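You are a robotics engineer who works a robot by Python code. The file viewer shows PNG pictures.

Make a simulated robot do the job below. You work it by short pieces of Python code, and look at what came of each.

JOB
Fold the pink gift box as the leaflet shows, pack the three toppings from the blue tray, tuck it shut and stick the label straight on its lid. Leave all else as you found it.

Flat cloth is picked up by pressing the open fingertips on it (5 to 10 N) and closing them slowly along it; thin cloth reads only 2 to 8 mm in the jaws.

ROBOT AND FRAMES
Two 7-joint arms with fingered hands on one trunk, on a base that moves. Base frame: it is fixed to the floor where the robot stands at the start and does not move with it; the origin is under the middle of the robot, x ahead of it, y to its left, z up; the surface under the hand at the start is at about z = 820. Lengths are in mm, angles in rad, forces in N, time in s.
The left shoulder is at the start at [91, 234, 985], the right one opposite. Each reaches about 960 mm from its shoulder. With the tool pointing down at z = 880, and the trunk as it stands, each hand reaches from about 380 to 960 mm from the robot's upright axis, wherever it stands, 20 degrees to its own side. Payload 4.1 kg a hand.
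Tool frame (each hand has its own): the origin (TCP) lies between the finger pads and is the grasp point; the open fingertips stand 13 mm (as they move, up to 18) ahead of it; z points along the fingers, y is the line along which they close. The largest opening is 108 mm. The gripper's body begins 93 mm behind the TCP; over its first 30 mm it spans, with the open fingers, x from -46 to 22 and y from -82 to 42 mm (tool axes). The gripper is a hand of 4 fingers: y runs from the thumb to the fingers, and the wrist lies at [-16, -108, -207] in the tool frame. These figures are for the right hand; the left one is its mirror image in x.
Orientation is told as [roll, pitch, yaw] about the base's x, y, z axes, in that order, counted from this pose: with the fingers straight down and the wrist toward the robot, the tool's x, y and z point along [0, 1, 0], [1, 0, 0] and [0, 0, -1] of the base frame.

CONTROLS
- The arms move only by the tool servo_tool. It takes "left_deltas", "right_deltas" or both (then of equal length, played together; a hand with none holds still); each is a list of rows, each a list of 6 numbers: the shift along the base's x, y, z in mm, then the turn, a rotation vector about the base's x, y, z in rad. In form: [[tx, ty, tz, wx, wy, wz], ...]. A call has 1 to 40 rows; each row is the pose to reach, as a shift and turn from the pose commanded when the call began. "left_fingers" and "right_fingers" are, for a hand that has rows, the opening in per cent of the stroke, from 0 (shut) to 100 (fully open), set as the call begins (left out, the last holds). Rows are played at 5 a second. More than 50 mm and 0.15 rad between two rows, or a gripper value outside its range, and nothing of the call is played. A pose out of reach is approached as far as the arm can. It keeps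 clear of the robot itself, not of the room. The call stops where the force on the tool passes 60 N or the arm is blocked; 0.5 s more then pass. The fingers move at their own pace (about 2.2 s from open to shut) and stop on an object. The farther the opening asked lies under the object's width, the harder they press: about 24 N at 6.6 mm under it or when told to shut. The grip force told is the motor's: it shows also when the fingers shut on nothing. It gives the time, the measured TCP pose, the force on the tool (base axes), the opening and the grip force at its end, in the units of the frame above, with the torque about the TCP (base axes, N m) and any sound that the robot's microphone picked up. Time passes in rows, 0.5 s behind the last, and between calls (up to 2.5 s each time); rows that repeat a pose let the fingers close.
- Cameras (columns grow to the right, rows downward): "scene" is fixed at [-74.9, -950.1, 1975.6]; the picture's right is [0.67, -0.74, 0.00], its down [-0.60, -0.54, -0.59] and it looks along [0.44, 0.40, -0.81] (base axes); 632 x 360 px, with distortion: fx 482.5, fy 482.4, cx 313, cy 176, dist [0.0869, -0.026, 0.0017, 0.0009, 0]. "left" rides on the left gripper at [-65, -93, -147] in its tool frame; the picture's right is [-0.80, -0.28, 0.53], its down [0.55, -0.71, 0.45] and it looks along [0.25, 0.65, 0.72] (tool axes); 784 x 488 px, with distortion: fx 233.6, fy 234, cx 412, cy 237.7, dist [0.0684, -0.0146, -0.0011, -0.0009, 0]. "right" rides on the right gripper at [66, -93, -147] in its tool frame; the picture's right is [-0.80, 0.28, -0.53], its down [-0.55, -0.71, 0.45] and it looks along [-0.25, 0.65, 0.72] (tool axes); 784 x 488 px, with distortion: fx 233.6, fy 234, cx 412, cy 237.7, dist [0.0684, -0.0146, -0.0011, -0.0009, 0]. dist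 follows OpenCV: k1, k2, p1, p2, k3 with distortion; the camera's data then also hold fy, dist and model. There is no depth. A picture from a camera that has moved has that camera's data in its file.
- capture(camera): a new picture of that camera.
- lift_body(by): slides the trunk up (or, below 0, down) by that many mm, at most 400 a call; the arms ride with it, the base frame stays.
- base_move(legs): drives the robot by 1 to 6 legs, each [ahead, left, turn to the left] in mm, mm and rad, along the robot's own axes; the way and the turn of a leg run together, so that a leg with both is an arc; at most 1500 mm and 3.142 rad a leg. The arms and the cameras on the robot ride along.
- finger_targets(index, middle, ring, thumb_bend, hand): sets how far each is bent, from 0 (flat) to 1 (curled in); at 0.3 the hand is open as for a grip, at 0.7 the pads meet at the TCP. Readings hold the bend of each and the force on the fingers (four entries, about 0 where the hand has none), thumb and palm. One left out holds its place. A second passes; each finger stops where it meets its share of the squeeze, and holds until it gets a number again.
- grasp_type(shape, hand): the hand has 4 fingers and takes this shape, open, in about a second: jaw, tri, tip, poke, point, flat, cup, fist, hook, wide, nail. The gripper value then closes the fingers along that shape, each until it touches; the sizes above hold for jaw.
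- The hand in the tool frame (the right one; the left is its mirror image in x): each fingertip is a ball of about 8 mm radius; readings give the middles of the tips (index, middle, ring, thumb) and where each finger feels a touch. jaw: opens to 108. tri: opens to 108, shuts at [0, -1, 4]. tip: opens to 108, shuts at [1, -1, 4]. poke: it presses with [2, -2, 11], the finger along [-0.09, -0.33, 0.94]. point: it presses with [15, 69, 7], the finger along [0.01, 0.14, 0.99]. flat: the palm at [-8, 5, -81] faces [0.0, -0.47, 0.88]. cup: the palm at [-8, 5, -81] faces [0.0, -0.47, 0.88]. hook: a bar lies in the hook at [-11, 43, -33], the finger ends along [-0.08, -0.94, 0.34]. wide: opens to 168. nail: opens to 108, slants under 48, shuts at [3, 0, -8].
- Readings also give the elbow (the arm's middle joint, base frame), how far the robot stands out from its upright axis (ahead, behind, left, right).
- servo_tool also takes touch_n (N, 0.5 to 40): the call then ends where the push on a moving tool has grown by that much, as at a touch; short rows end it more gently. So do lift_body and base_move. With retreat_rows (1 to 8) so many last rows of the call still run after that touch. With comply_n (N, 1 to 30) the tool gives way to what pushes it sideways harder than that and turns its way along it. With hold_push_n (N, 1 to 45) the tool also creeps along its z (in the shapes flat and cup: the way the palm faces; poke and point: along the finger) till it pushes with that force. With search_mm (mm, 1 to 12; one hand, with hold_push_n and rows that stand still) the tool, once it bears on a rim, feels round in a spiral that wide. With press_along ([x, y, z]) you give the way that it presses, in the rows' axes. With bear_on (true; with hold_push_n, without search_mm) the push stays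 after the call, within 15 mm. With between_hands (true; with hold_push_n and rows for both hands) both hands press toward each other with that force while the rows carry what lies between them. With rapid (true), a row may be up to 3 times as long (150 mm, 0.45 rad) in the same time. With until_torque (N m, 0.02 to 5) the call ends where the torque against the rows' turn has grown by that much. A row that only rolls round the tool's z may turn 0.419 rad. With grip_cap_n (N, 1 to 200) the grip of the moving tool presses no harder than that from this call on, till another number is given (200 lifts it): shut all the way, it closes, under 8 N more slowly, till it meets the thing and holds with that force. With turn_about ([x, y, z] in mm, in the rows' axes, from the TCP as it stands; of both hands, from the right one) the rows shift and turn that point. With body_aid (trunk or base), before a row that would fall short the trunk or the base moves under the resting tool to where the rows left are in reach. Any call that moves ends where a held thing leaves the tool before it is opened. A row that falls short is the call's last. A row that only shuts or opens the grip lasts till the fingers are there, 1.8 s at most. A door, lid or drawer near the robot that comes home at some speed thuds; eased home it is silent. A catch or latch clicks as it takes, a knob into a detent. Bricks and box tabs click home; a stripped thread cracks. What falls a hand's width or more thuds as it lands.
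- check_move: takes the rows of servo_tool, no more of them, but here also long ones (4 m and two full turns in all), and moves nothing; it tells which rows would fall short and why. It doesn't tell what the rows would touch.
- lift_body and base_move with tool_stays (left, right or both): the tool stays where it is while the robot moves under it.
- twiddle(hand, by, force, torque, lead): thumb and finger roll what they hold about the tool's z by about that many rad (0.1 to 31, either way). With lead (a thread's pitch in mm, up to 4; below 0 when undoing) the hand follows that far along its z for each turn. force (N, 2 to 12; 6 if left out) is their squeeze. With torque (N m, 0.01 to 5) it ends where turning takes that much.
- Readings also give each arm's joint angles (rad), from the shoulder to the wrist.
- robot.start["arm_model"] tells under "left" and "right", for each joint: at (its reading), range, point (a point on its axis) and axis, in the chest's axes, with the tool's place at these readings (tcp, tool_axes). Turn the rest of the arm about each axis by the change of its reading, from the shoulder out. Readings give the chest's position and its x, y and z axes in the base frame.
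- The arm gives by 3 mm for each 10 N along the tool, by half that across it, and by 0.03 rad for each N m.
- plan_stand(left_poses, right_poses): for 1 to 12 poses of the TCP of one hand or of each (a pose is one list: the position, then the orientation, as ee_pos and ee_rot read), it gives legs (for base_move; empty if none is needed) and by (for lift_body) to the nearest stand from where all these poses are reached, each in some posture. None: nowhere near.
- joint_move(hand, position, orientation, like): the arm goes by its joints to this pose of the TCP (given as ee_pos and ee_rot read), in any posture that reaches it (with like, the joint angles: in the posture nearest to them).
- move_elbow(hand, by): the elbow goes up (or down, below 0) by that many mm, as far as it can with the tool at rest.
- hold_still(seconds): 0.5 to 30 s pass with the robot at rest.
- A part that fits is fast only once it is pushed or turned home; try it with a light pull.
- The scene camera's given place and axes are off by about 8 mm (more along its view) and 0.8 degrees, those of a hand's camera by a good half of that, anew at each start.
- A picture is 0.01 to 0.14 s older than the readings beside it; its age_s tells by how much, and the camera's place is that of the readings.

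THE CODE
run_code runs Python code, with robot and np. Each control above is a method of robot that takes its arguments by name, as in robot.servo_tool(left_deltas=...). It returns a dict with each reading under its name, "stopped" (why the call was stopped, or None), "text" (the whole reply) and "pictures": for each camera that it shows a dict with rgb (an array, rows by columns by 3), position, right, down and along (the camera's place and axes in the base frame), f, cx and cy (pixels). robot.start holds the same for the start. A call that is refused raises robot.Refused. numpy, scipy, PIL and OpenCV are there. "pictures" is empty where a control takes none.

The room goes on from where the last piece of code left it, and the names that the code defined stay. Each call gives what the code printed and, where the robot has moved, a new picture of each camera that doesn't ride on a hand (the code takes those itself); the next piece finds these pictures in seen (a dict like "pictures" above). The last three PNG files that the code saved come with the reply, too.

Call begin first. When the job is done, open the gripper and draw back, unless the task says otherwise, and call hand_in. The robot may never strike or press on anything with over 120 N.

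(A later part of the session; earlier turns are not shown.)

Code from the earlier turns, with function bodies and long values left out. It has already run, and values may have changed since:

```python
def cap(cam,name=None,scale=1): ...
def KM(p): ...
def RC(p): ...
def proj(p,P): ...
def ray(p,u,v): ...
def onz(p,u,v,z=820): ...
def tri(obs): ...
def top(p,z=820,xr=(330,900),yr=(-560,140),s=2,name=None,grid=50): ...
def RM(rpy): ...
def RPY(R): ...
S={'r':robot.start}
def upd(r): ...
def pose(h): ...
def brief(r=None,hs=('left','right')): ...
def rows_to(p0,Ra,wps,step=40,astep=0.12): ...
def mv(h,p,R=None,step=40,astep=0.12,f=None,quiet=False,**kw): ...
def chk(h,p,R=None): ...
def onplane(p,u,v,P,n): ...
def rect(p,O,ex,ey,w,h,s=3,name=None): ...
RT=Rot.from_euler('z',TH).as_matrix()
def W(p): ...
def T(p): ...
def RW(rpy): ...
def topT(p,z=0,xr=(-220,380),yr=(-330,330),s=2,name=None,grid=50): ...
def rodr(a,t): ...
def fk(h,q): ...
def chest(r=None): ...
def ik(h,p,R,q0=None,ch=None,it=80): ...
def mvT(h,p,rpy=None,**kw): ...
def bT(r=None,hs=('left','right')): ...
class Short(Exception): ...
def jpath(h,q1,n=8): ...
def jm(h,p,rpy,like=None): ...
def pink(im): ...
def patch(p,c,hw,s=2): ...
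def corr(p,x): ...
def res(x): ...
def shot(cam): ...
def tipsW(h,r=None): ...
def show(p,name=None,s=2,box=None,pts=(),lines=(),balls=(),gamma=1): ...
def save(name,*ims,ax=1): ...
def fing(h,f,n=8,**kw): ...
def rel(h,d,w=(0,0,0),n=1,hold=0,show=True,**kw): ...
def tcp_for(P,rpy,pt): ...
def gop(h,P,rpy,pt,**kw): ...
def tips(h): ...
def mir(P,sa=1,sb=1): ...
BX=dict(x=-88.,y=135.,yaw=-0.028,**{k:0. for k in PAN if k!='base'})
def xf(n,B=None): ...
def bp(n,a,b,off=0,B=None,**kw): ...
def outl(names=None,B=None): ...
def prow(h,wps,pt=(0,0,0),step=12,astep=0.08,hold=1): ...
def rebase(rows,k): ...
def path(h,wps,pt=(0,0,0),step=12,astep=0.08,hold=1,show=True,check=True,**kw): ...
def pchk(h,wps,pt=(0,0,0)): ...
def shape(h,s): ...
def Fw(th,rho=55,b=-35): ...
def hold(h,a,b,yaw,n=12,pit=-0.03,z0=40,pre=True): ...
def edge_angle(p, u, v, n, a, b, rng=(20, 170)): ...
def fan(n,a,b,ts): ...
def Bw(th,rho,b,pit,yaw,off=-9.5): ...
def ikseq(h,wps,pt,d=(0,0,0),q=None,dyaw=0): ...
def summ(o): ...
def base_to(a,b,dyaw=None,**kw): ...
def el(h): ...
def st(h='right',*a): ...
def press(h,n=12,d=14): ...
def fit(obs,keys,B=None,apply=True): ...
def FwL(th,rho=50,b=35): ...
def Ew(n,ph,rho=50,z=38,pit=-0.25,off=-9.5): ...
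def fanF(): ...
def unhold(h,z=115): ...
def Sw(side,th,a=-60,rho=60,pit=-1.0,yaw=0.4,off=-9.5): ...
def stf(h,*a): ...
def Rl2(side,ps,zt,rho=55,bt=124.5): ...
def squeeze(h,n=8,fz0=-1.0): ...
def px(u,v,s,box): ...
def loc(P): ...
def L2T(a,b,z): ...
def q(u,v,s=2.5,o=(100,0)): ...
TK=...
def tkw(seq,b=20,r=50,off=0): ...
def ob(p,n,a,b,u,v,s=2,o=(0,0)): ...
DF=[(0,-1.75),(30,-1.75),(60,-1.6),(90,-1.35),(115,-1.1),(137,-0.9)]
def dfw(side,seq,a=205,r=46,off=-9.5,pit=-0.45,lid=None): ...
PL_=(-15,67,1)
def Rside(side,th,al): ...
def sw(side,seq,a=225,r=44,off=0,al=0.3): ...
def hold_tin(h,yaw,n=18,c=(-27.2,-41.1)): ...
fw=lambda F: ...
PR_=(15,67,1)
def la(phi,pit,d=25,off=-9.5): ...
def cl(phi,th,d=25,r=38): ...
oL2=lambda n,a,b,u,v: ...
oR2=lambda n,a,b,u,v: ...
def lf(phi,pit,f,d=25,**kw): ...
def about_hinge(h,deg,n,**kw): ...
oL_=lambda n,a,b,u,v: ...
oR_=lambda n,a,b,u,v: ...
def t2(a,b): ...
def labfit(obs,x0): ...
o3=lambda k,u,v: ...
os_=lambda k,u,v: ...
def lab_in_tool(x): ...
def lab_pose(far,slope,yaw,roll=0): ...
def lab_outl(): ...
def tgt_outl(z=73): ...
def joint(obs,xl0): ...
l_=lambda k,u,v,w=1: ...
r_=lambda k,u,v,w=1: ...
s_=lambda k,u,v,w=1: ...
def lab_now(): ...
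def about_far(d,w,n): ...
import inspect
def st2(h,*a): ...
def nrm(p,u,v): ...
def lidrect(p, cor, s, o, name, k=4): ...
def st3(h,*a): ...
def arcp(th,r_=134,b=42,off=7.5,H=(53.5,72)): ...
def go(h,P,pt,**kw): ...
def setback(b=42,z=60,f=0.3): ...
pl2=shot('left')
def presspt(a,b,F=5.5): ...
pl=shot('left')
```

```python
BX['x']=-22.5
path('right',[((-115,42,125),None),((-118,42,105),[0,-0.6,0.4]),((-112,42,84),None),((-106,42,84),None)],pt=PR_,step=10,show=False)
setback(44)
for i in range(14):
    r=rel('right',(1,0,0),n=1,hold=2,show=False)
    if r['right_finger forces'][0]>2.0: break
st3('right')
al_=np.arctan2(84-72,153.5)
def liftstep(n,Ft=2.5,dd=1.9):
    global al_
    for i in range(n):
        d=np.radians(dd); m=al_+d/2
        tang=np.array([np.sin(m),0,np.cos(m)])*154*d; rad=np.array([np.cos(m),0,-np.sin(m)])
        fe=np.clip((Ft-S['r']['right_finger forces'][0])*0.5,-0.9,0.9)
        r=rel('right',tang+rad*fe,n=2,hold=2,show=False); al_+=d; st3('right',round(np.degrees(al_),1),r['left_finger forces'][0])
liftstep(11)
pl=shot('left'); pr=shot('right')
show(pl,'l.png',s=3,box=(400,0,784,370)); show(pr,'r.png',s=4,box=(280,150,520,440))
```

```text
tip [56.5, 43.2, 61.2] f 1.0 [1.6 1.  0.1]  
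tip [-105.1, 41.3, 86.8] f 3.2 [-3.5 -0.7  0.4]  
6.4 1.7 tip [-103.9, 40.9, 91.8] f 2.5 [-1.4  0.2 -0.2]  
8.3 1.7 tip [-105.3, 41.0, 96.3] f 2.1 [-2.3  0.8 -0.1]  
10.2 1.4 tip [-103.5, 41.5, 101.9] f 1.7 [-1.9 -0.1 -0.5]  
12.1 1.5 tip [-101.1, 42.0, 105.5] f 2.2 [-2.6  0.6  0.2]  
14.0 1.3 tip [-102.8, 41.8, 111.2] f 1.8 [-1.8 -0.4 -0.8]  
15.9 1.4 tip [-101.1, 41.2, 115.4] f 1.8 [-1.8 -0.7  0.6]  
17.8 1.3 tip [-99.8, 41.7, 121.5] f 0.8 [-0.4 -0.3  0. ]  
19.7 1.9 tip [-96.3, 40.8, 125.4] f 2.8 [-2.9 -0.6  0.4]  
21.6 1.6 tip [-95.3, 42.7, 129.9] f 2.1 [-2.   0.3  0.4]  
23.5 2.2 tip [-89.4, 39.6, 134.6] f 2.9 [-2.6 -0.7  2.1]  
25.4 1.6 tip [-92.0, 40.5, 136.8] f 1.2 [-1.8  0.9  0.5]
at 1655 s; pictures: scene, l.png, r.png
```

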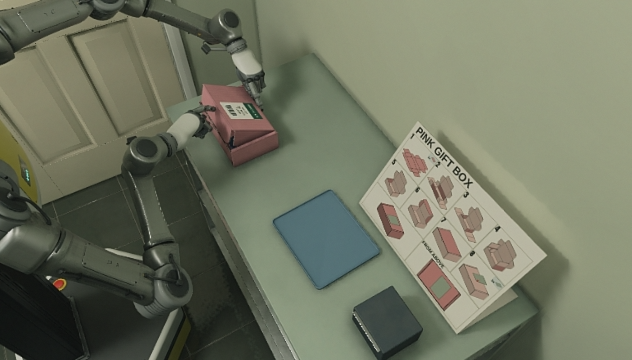

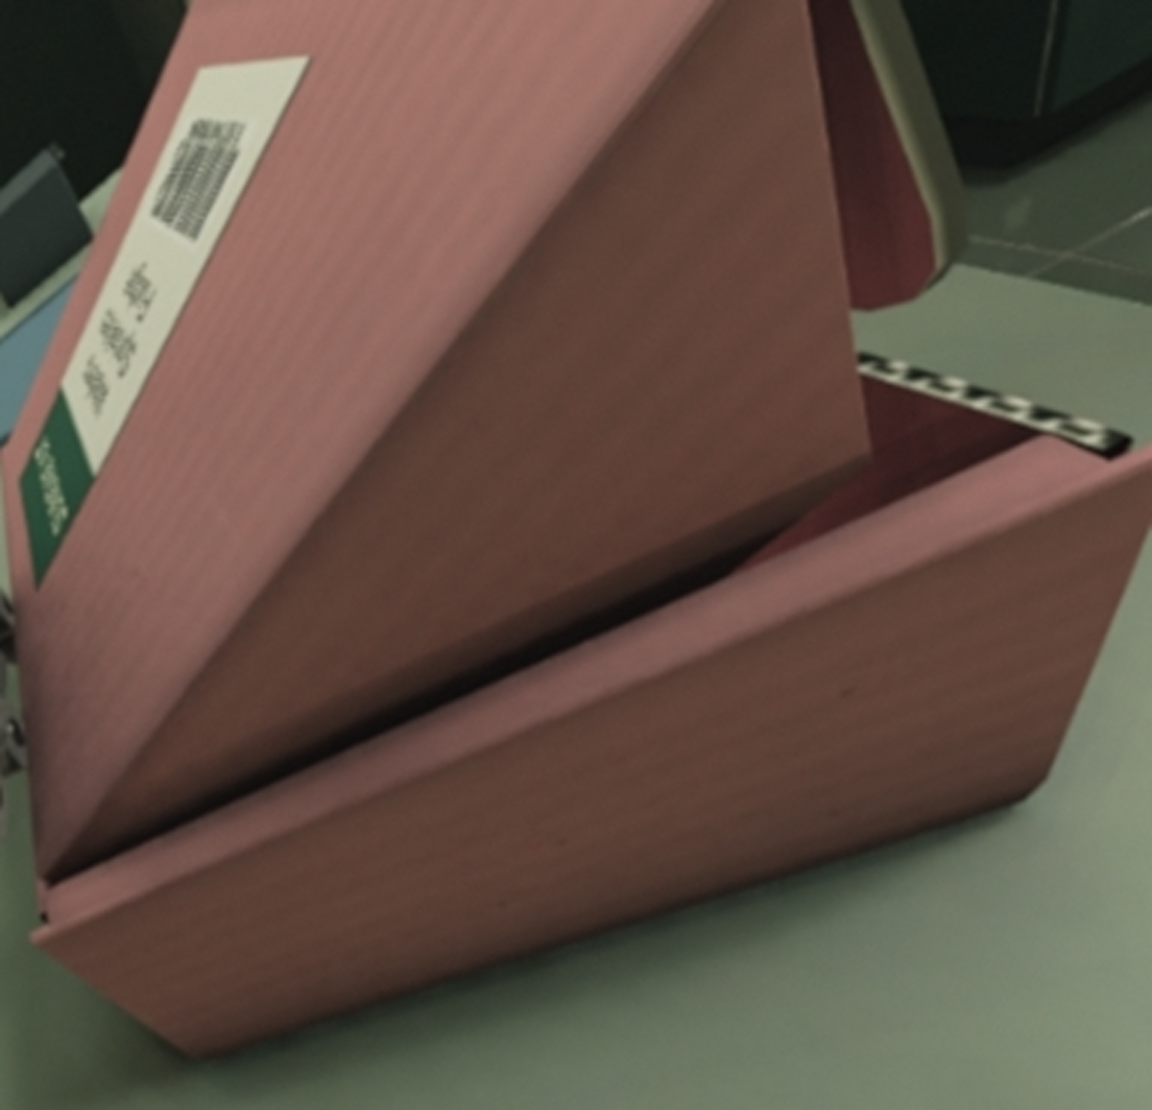

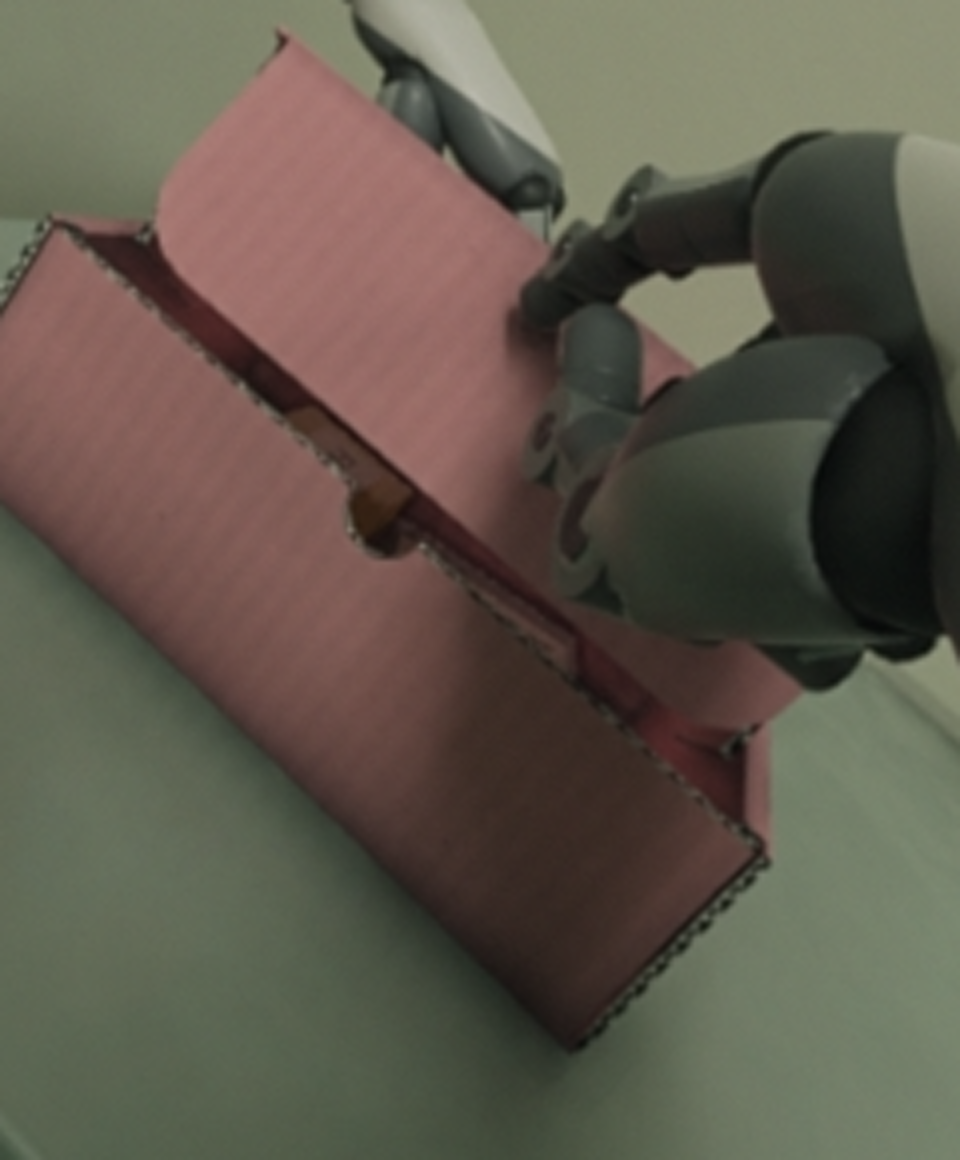

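```python
BX['x']=-26.5
liftstep(8,Ft=2.2)
pl=shot('left'); pr=shot('right')
show(pr,'r.png',s=2)
for i in range(5):
    m=al_; tang=np.array([np.sin(m),0,np.cos(m)]); rad=np.array([np.cos(m),0,-np.sin(m)])
    r=rel('right',-rad*1.5-tang*1.5,n=2,hold=1,show=False); st3('right')
r=rel('right',(-20,0,8),n=4,hold=1,show=False)
path('left',[((66,44,62),None),((70,44,135),None),((55,150,135),None)],pt=PL_,show=False)
pl=shot('left'); pr=shot('right')
show(pl,'l.png',s=4,box=(380,40,660,310))
```

```text
27.3 2.1 tip [-87.5, 40.5, 144.6] f 3.5 [-3.3 -1.3  1. ]  
29.2 1.9 tip [-86.6, 40.9, 147.7] f 1.9 [-1.5  0.2  0.8]  
31.1 1.7 tip [-81.8, 42.9, 153.7] f 3.5 [-3.6 -1.1  0.2]  
33.0 1.6 tip [-78.5, 42.4, 157.4] f 1.9 [-2.5  0.2  0.7]  
34.9 1.8 tip [-76.5, 43.1, 160.9] f 1.3 [-1.4  0.6  0.9]  
36.8 1.6 tip [-71.1, 42.3, 165.9] f 2.2 [-2.   0.5  0.6]  
38.7 1.7 tip [-70.0, 42.2, 170.7] f 2.1 [-2.7 -0.5  0.5]  
40.6 1.6 tip [-67.0, 43.3, 171.9] f 1.2 [-0.7  1.3  0.4]  
tip [-69.1, 40.7, 171.8] f 0.1 [ 0.7 -0.5  0.5]  
tip [-72.6, 40.7, 172.4] f 0.0 [0.3 0.2 1.1]  
tip [-74.8, 41.2, 173.7] f 0.0 [ 0.2 -0.4  1.1]  
tip [-75.8, 40.5, 172.3] f 0.0 [ 0.8 -0.1  0.3]  
tip [-78.0, 40.9, 172.2] f 0.0 [0.6 0.2 0.1]
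at 1674 s; pictures: scene, r.png, l.png
```

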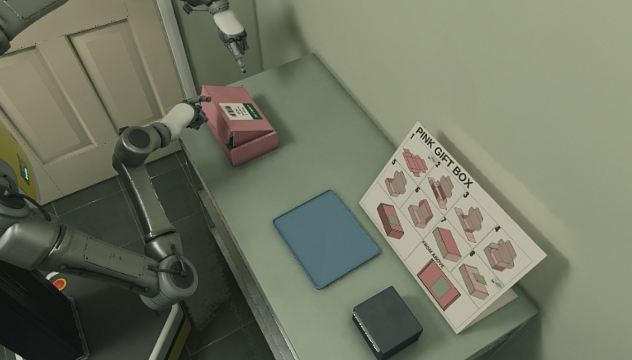

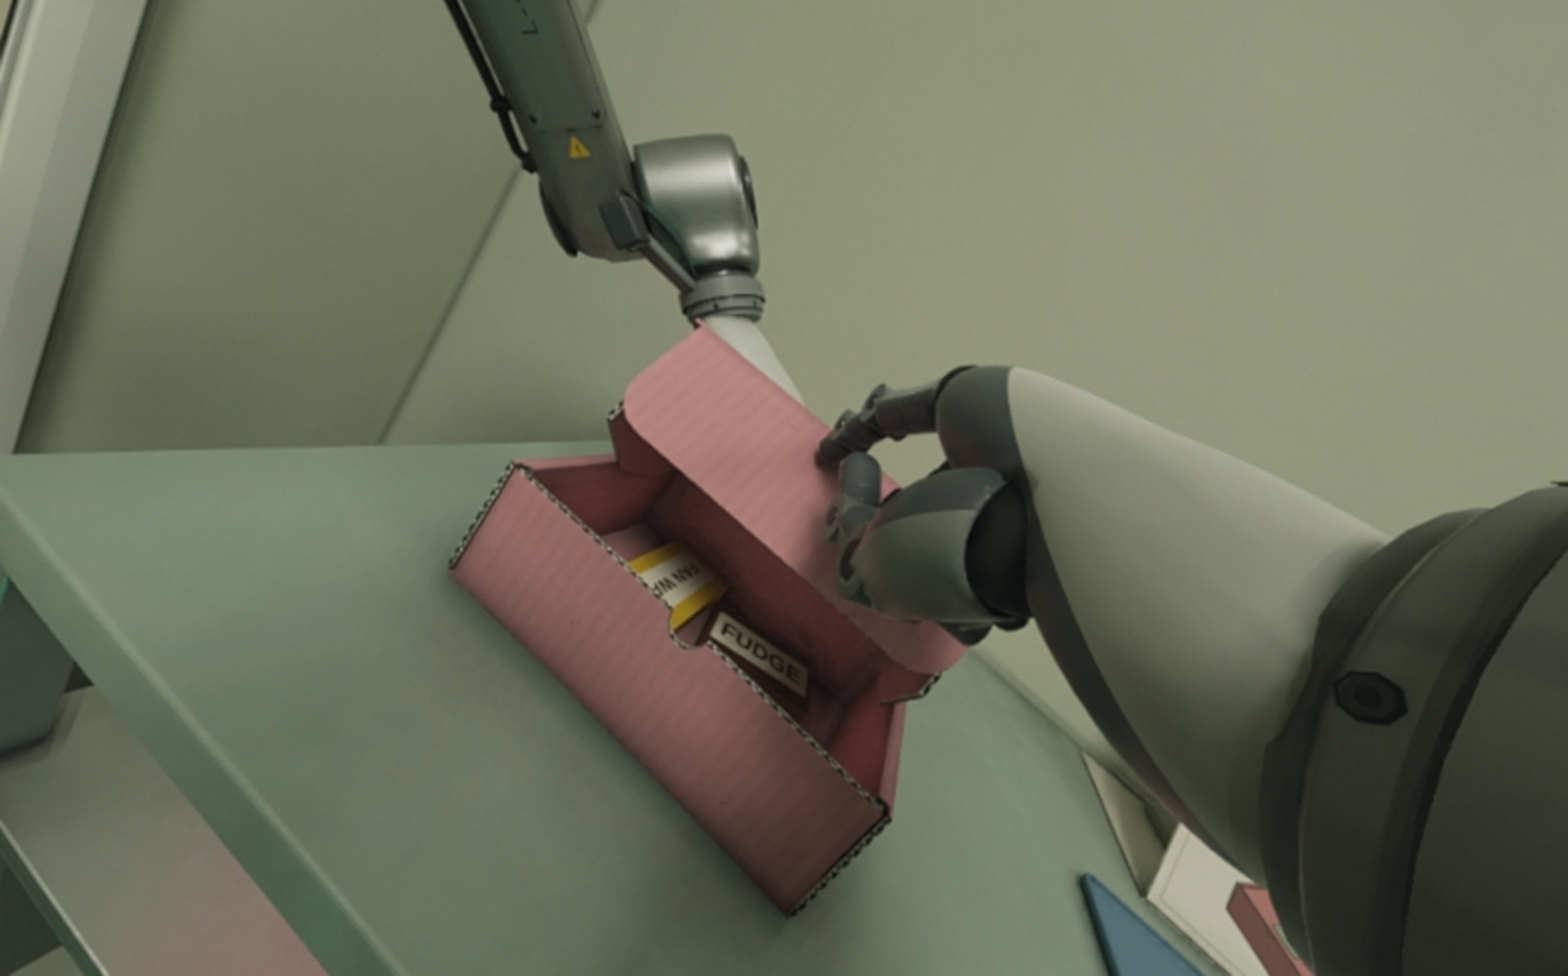

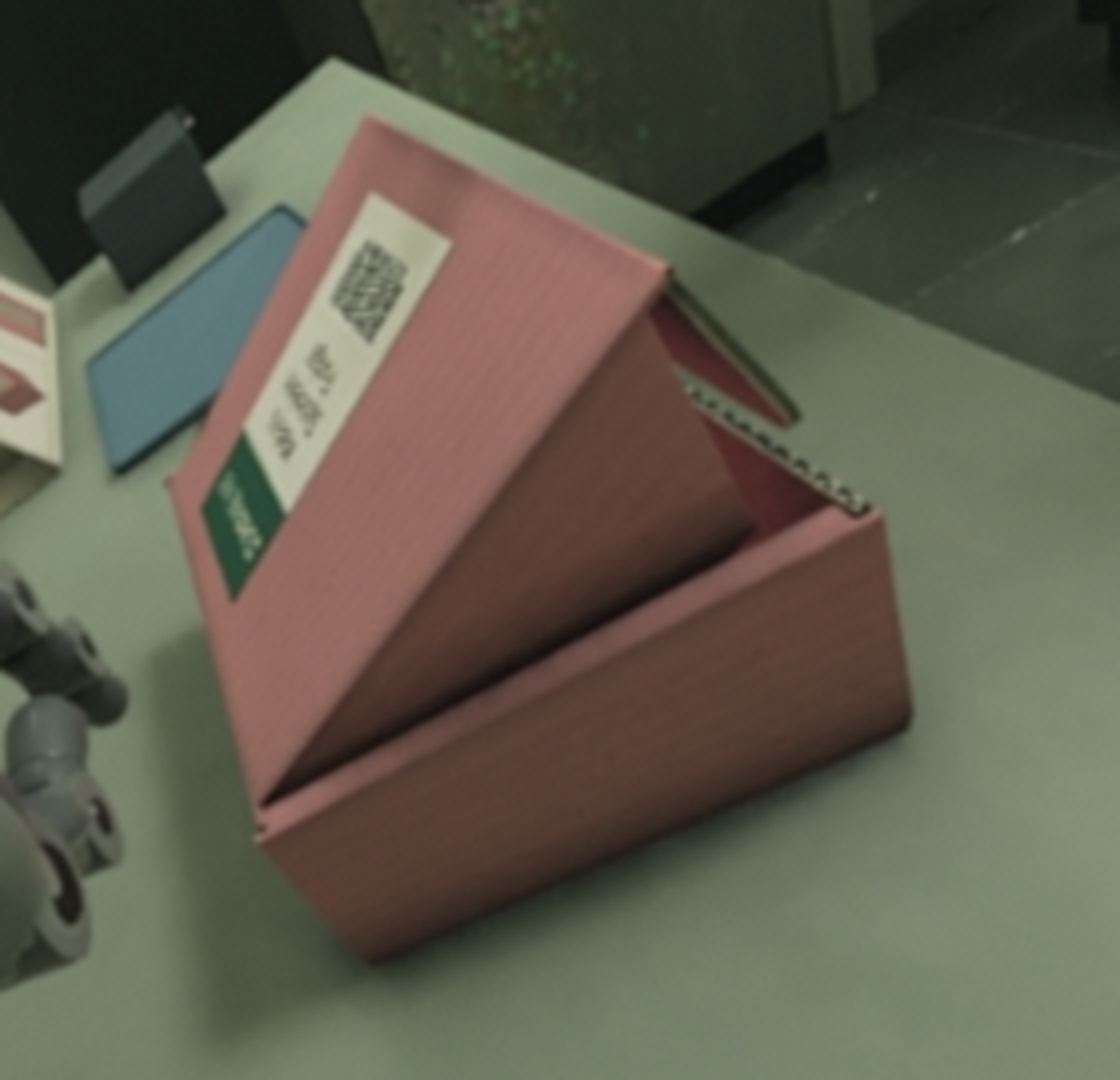

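```python
o_=(380,40)
obs=[ob(pl,'lid',288.5,104,668,270,4,o_),ob(pl,'lid',288.5,-104,368,118,4,o_),ob(pl,'oL',-75,186,882,514,4,o_),ob(pl,'oL',75,186,260,841,4,o_),ob(pl,'oL',-75,115,910,718,4,o_),ob(pl,'oL',75,115,372,960,4,o_),ob(pl,'tuck',338,100,796,416,4,o_),ob(pl,'oR',75,-186,168,484,4,o_)]
BX['lid']=62;BX['tuck']=92
fit(obs,['x','y','yaw','lid','tuck'])
show(pl,'l.png',s=4,box=(380,40,660,310),lines=outl(['lid','tuck','oL','F','dL']))
show(pr,'r.png',s=3,box=(200,150,560,488),lines=outl(['lid','tuck','oR','F','dR']))
print(bp('tuck',354,0),bp('tuck',288.5,0),bp('B',144.5,0))
```

```text
{'x': -26.308, 'y': 42.404, 'yaw': 0.006, 'lid': 61.629, 'tuck': 98.008} res [-0.5  1.9 -0.4 -0.1  0.1 -1.4 -0.  -1.   1.5  0.5  0.   0.6 -0.3 -0.4 -0.8 -1. ]
[-101.8    41.98   79.02] [-79.01  42.11 140.43] [47.69 42.82 72.  ]
at 1674 s; pictures: l.png, r.png
```

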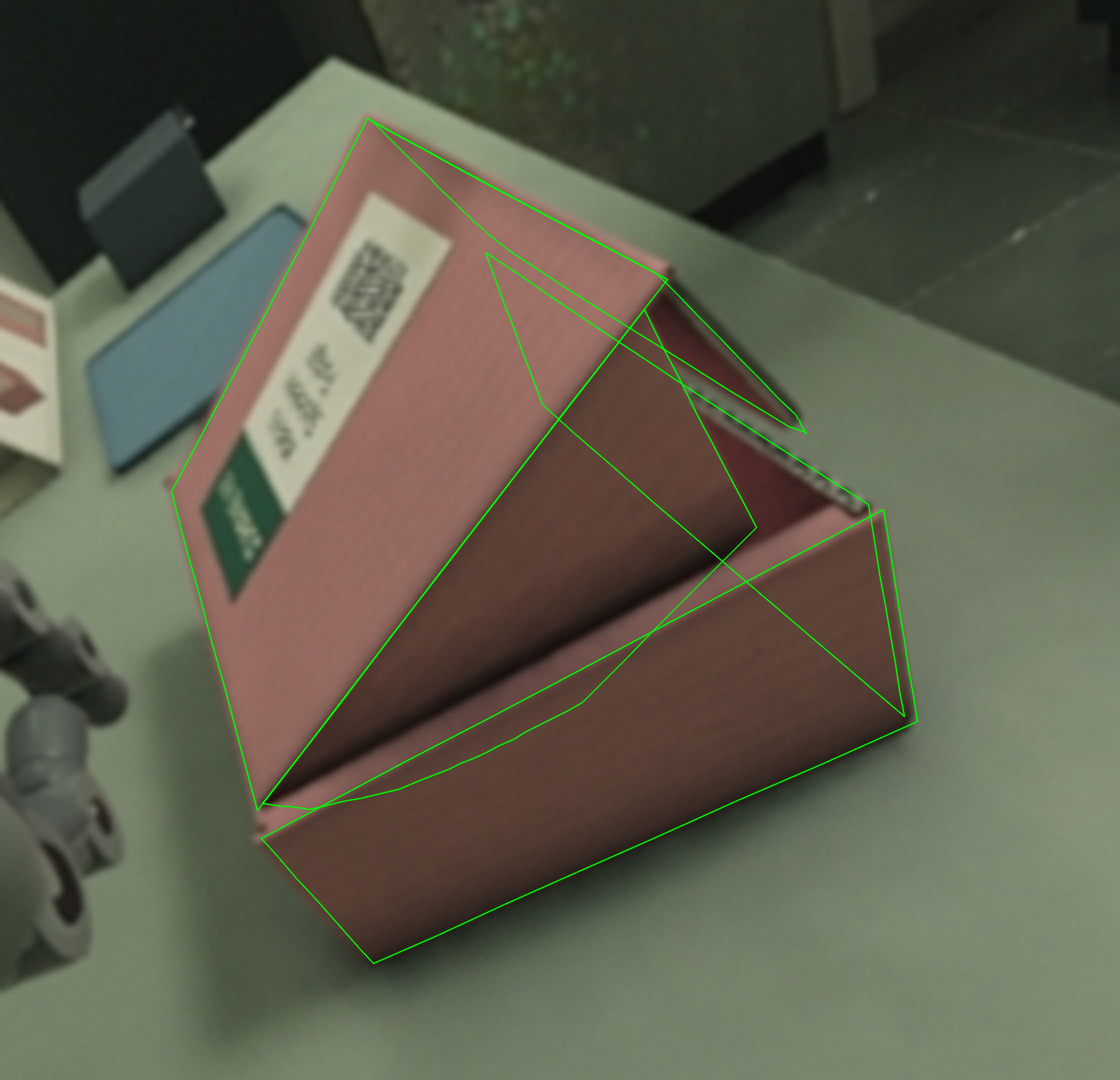

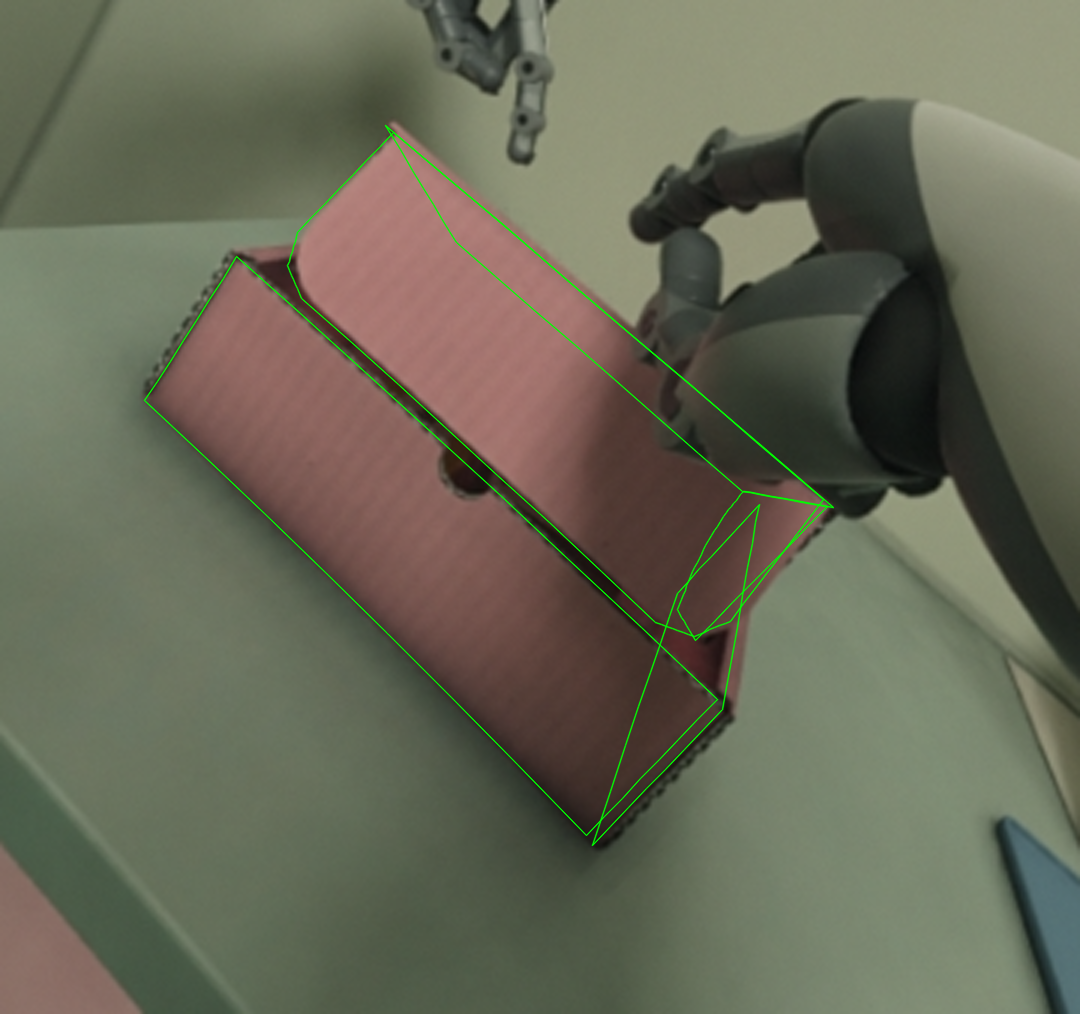

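```python
path('right',[((-175,20,150),[0,-1.0,0.2])],step=14,astep=0.09)
shape('right','jaw')
upd(robot.finger_targets(index=0.05,middle=0.05,ring=0.05,thumb_bend=0.7,hand='right')); upd(robot.hold_still(seconds=1.0))
print(S['r']['right_fingertips'],S['r']['right_bend'])
TH=np.array(S['r']['right_fingertips'][3])
path('right',[((-150,42,110),[0,-1.4,0.0]),((-135,42,80),None)],pt=TH,step=10,astep=0.07)
print(tips('right'),el('right'))
pl=shot('left'); pr=shot('right')
show(pl,'l.png',s=3,box=(380,0,784,330)); show(pr,'r.png',s=1.7)
```

```text
t 1675.4 right [-175.1   20.9  150.3] [0.005, -1.001, 0.192] F [-0.1 -0.8  0.2] w 0.0 gf 0.1 ff [0.1, 0.0, 0.0, 0.1, 0.0, 0.0] 
[[8.1, 59.6, 5.2], [-11.0, 94.0, -7.3], [-33.2, 95.4, -16.8], [1.9, -5.9, 2.2]] [0.31, 0.13, 0.08, 0.72]
t 1681.9 right [-137.1   40.6   85.5] [-0.039, -1.403, 0.04] F [ 0.1  0.  -0.1] w 50.6 gf 0.0 ff [0.1, 0.0, 0.0, 0.1, 0.0, 0.0] 
[[-123.5    49.29  143.08]
 [-132.01   30.5   193.43]
 [-138.31    8.73  184.3 ]
 [-138.89   41.75   79.71]] [-445. -297.   48.]
at 1682 s; pictures: scene, l.png, r.png
```

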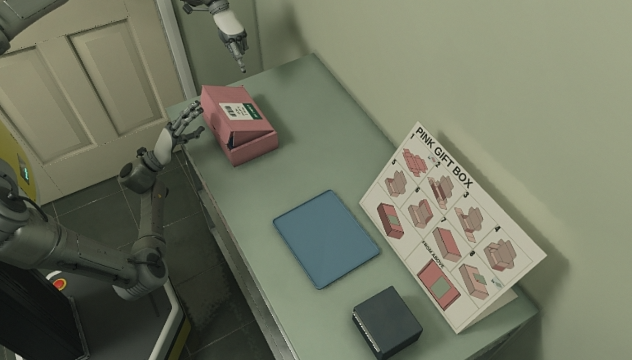

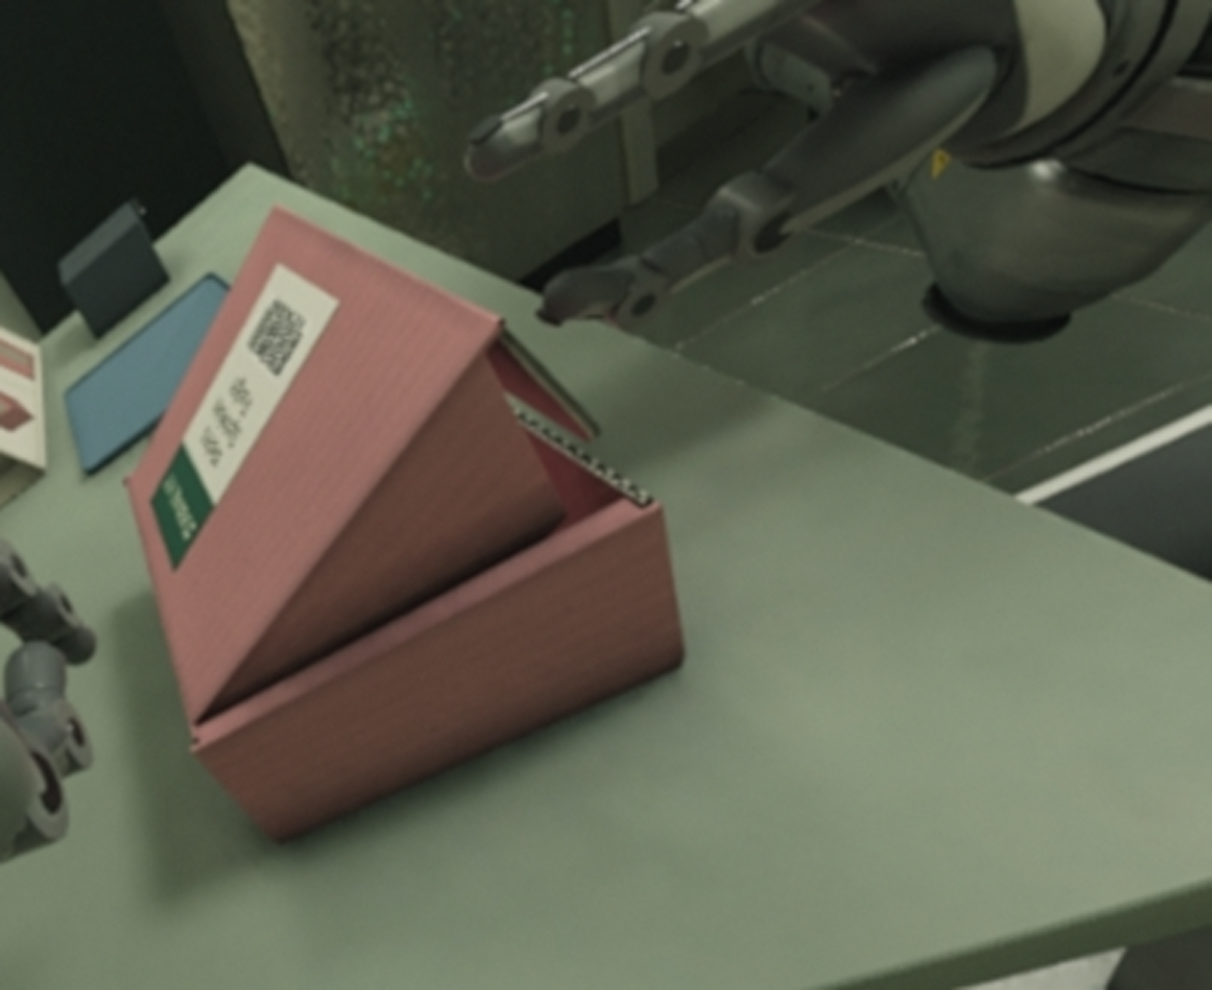

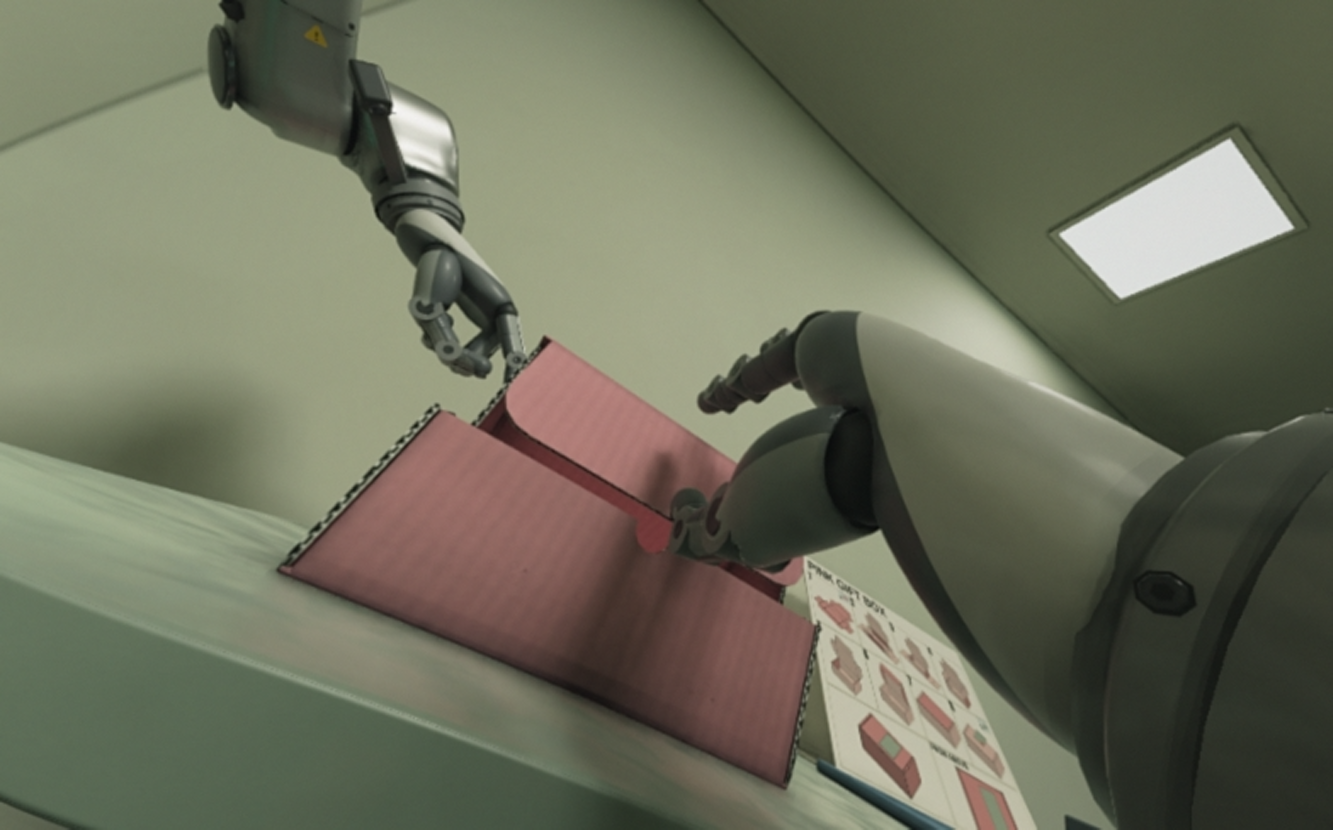

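```python
print(S['r']['right_fingertips'],S['r']['right_bend'])
upd(robot.finger_targets(index=0.0,hand='right')); upd(robot.hold_still(seconds=1.5))
print(S['r']['right_fingertips'],S['r']['right_bend'])
print(tips('right'))
pl=shot('left'); show(pl,'l.png',s=3,box=(380,0,784,330),balls=[W(t) for t in tips('right')])
```

```text
[[8.3, 59.1, 3.8], [-10.8, 107.2, -13.0], [-32.5, 97.0, -17.7], [1.2, -6.0, -0.8]] [0.31, 0.05, 0.07, 0.36]
[[8.3, 59.1, 3.8], [-11.3, 107.4, -13.7], [-32.5, 97.0, -17.7], [1.2, -6.0, -0.8]] [0.31, 0.05, 0.07, 0.36]
[[-123.79   49.39  143.47]
 [-132.91   30.11  194.15]
 [-138.56    8.84  184.71]
 [-139.24   41.85   80.11]]
at 1684 s; pictures: scene, l.png
```

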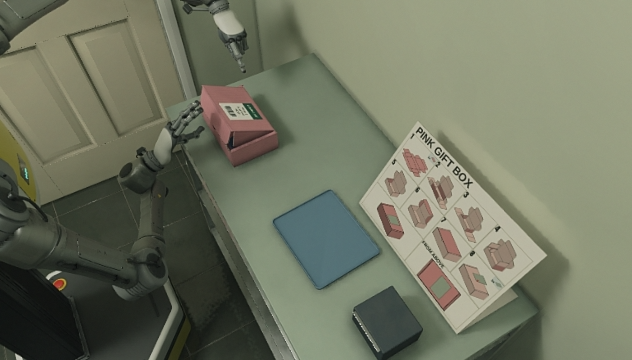

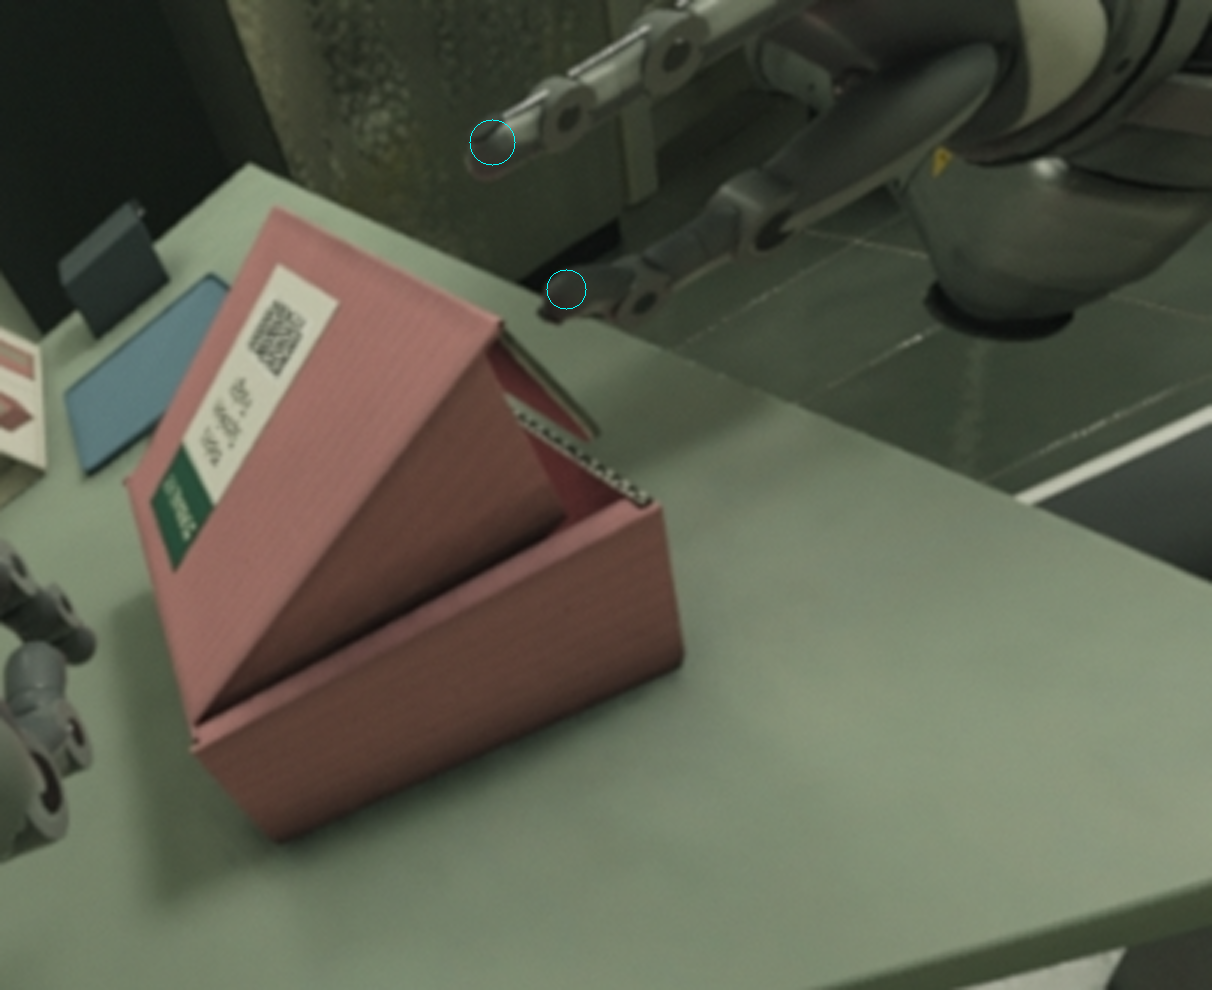

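```python
rel('right',(-20,0,15),n=3,hold=1,show=False)
shape('right','jaw'); upd(robot.hold_still(seconds=1.5)); print(S['r']['right_fingertips'],S['r']['right_bend'])
upd(robot.finger_targets(index=0.05,middle=0.05,ring=0.05,hand='right')); upd(robot.hold_still(seconds=1.5)); print(S['r']['right_fingertips'],S['r']['right_bend'])
upd(robot.finger_targets(thumb_bend=0.82,hand='right')); upd(robot.hold_still(seconds=1.5)); print(S['r']['right_fingertips'],S['r']['right_bend'])
print(tips('right'))
pl=shot('left'); show(pl,'l.png',s=3,box=(380,0,784,330),balls=[W(t) for t in tips('right')])
```

```text
[[7.6, 60.9, 4.6], [-10.3, 62.7, 3.9], [-28.6, 62.5, -0.2], [-6.4, -60.9, 1.7]] [0.3, 0.3, 0.3, 0.3]
[[10.0, 81.4, -5.3], [-11.2, 100.1, -8.9], [-33.1, 98.3, -18.8], [-6.4, -60.9, 1.7]] [0.17, 0.1, 0.06, 0.22]
[[11.3, 94.9, -15.9], [-11.3, 107.2, -14.2], [-33.3, 99.0, -19.5], [3.7, 1.4, 0.2]] [0.07, 0.05, 0.05, 0.82]
[[-155.79   50.96  197.55]
 [-152.01   28.44  209.53]
 [-158.58    6.38  202.48]
 [-155.6    42.74  102.72]]
at 1694 s; pictures: scene, l.png
```

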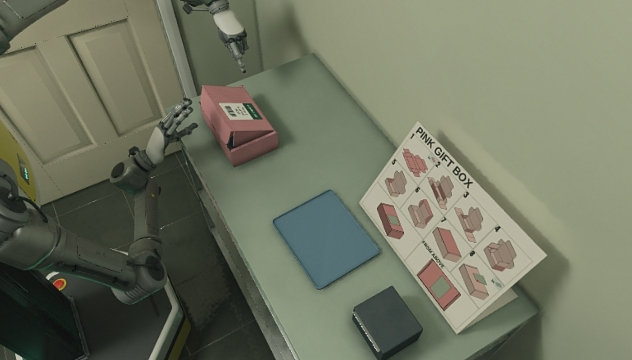

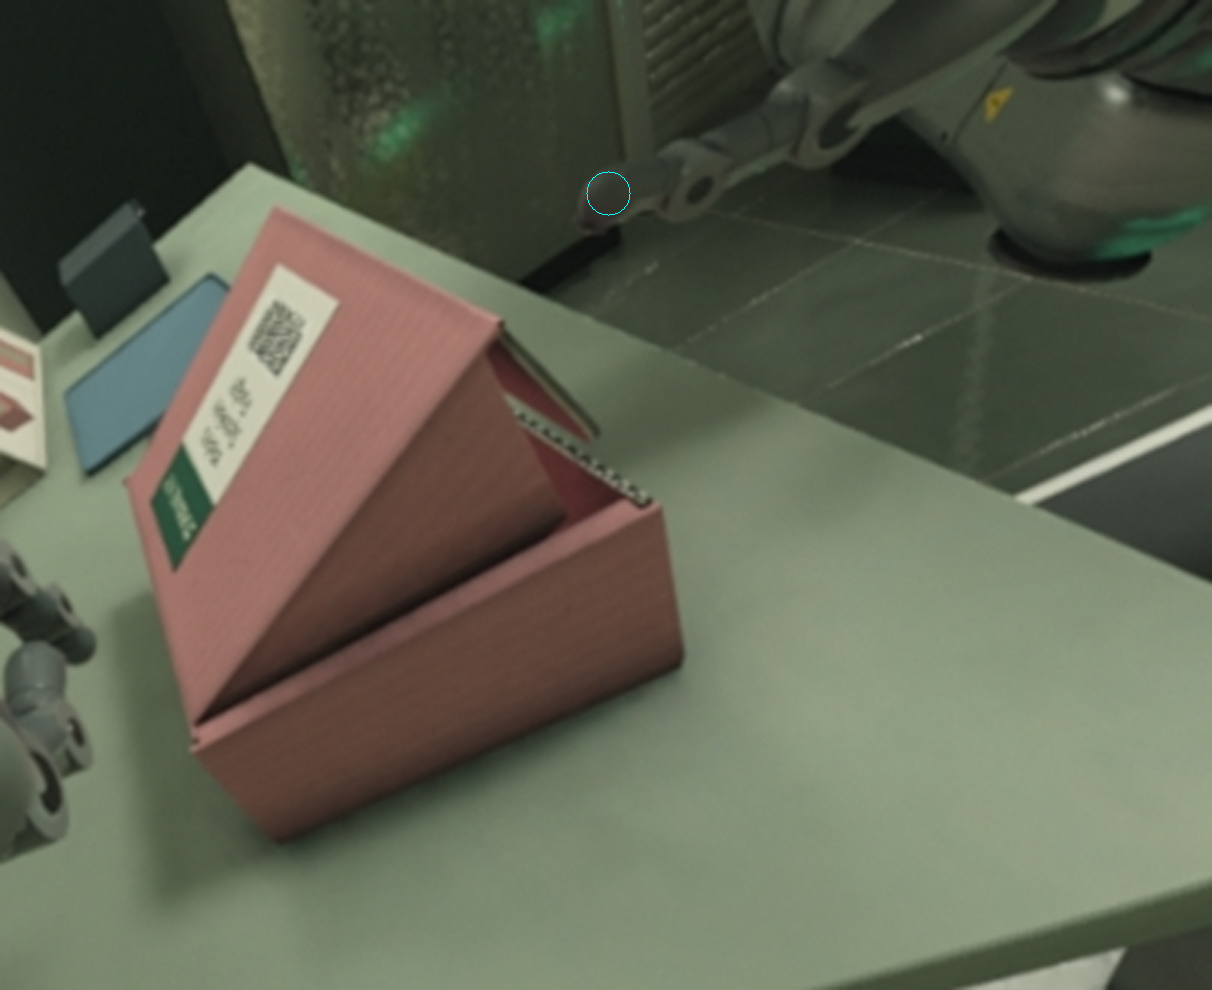

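```python
TH=np.array(S['r']['right_fingertips'][3])
def sth(*a):
    r=S['r'];print(*a,'thumb',tips('right')[3].round(1).tolist(),r['right_finger forces'],(np.array(r['right_contact_force'])@RT).round(1),'L',tips('left')[0].round(1).tolist(),r['left_finger forces'][0],r['stopped'] or '')
path('right',[((-135,42,72),[0,-1.42,0]),((-120,42,72),None)],pt=TH,step=8,astep=0.05,hold=3,show=False); sth()
TH=np.array(S['r']['right_fingertips'][3])
pr=shot('right'); pl=shot('left')
show(pr,'r.png',s=6,box=(320,230,500,390),balls=[W(tips('right')[3])],lines=outl(['tuck','F']))
show(pl,'l.png',s=5,box=(480,40,720,240),balls=[W(tips('right')[3])])
```

```text
thumb [-124.2, 43.7, 74.9] [0.1, 0.0, 0.0, 0.0, 0.0, 0.0] [ 0.5  0.7 -0.3] L [55.7, 152.3, 132.8] 0.0
at 1696 s; pictures: scene, r.png, l.png
```

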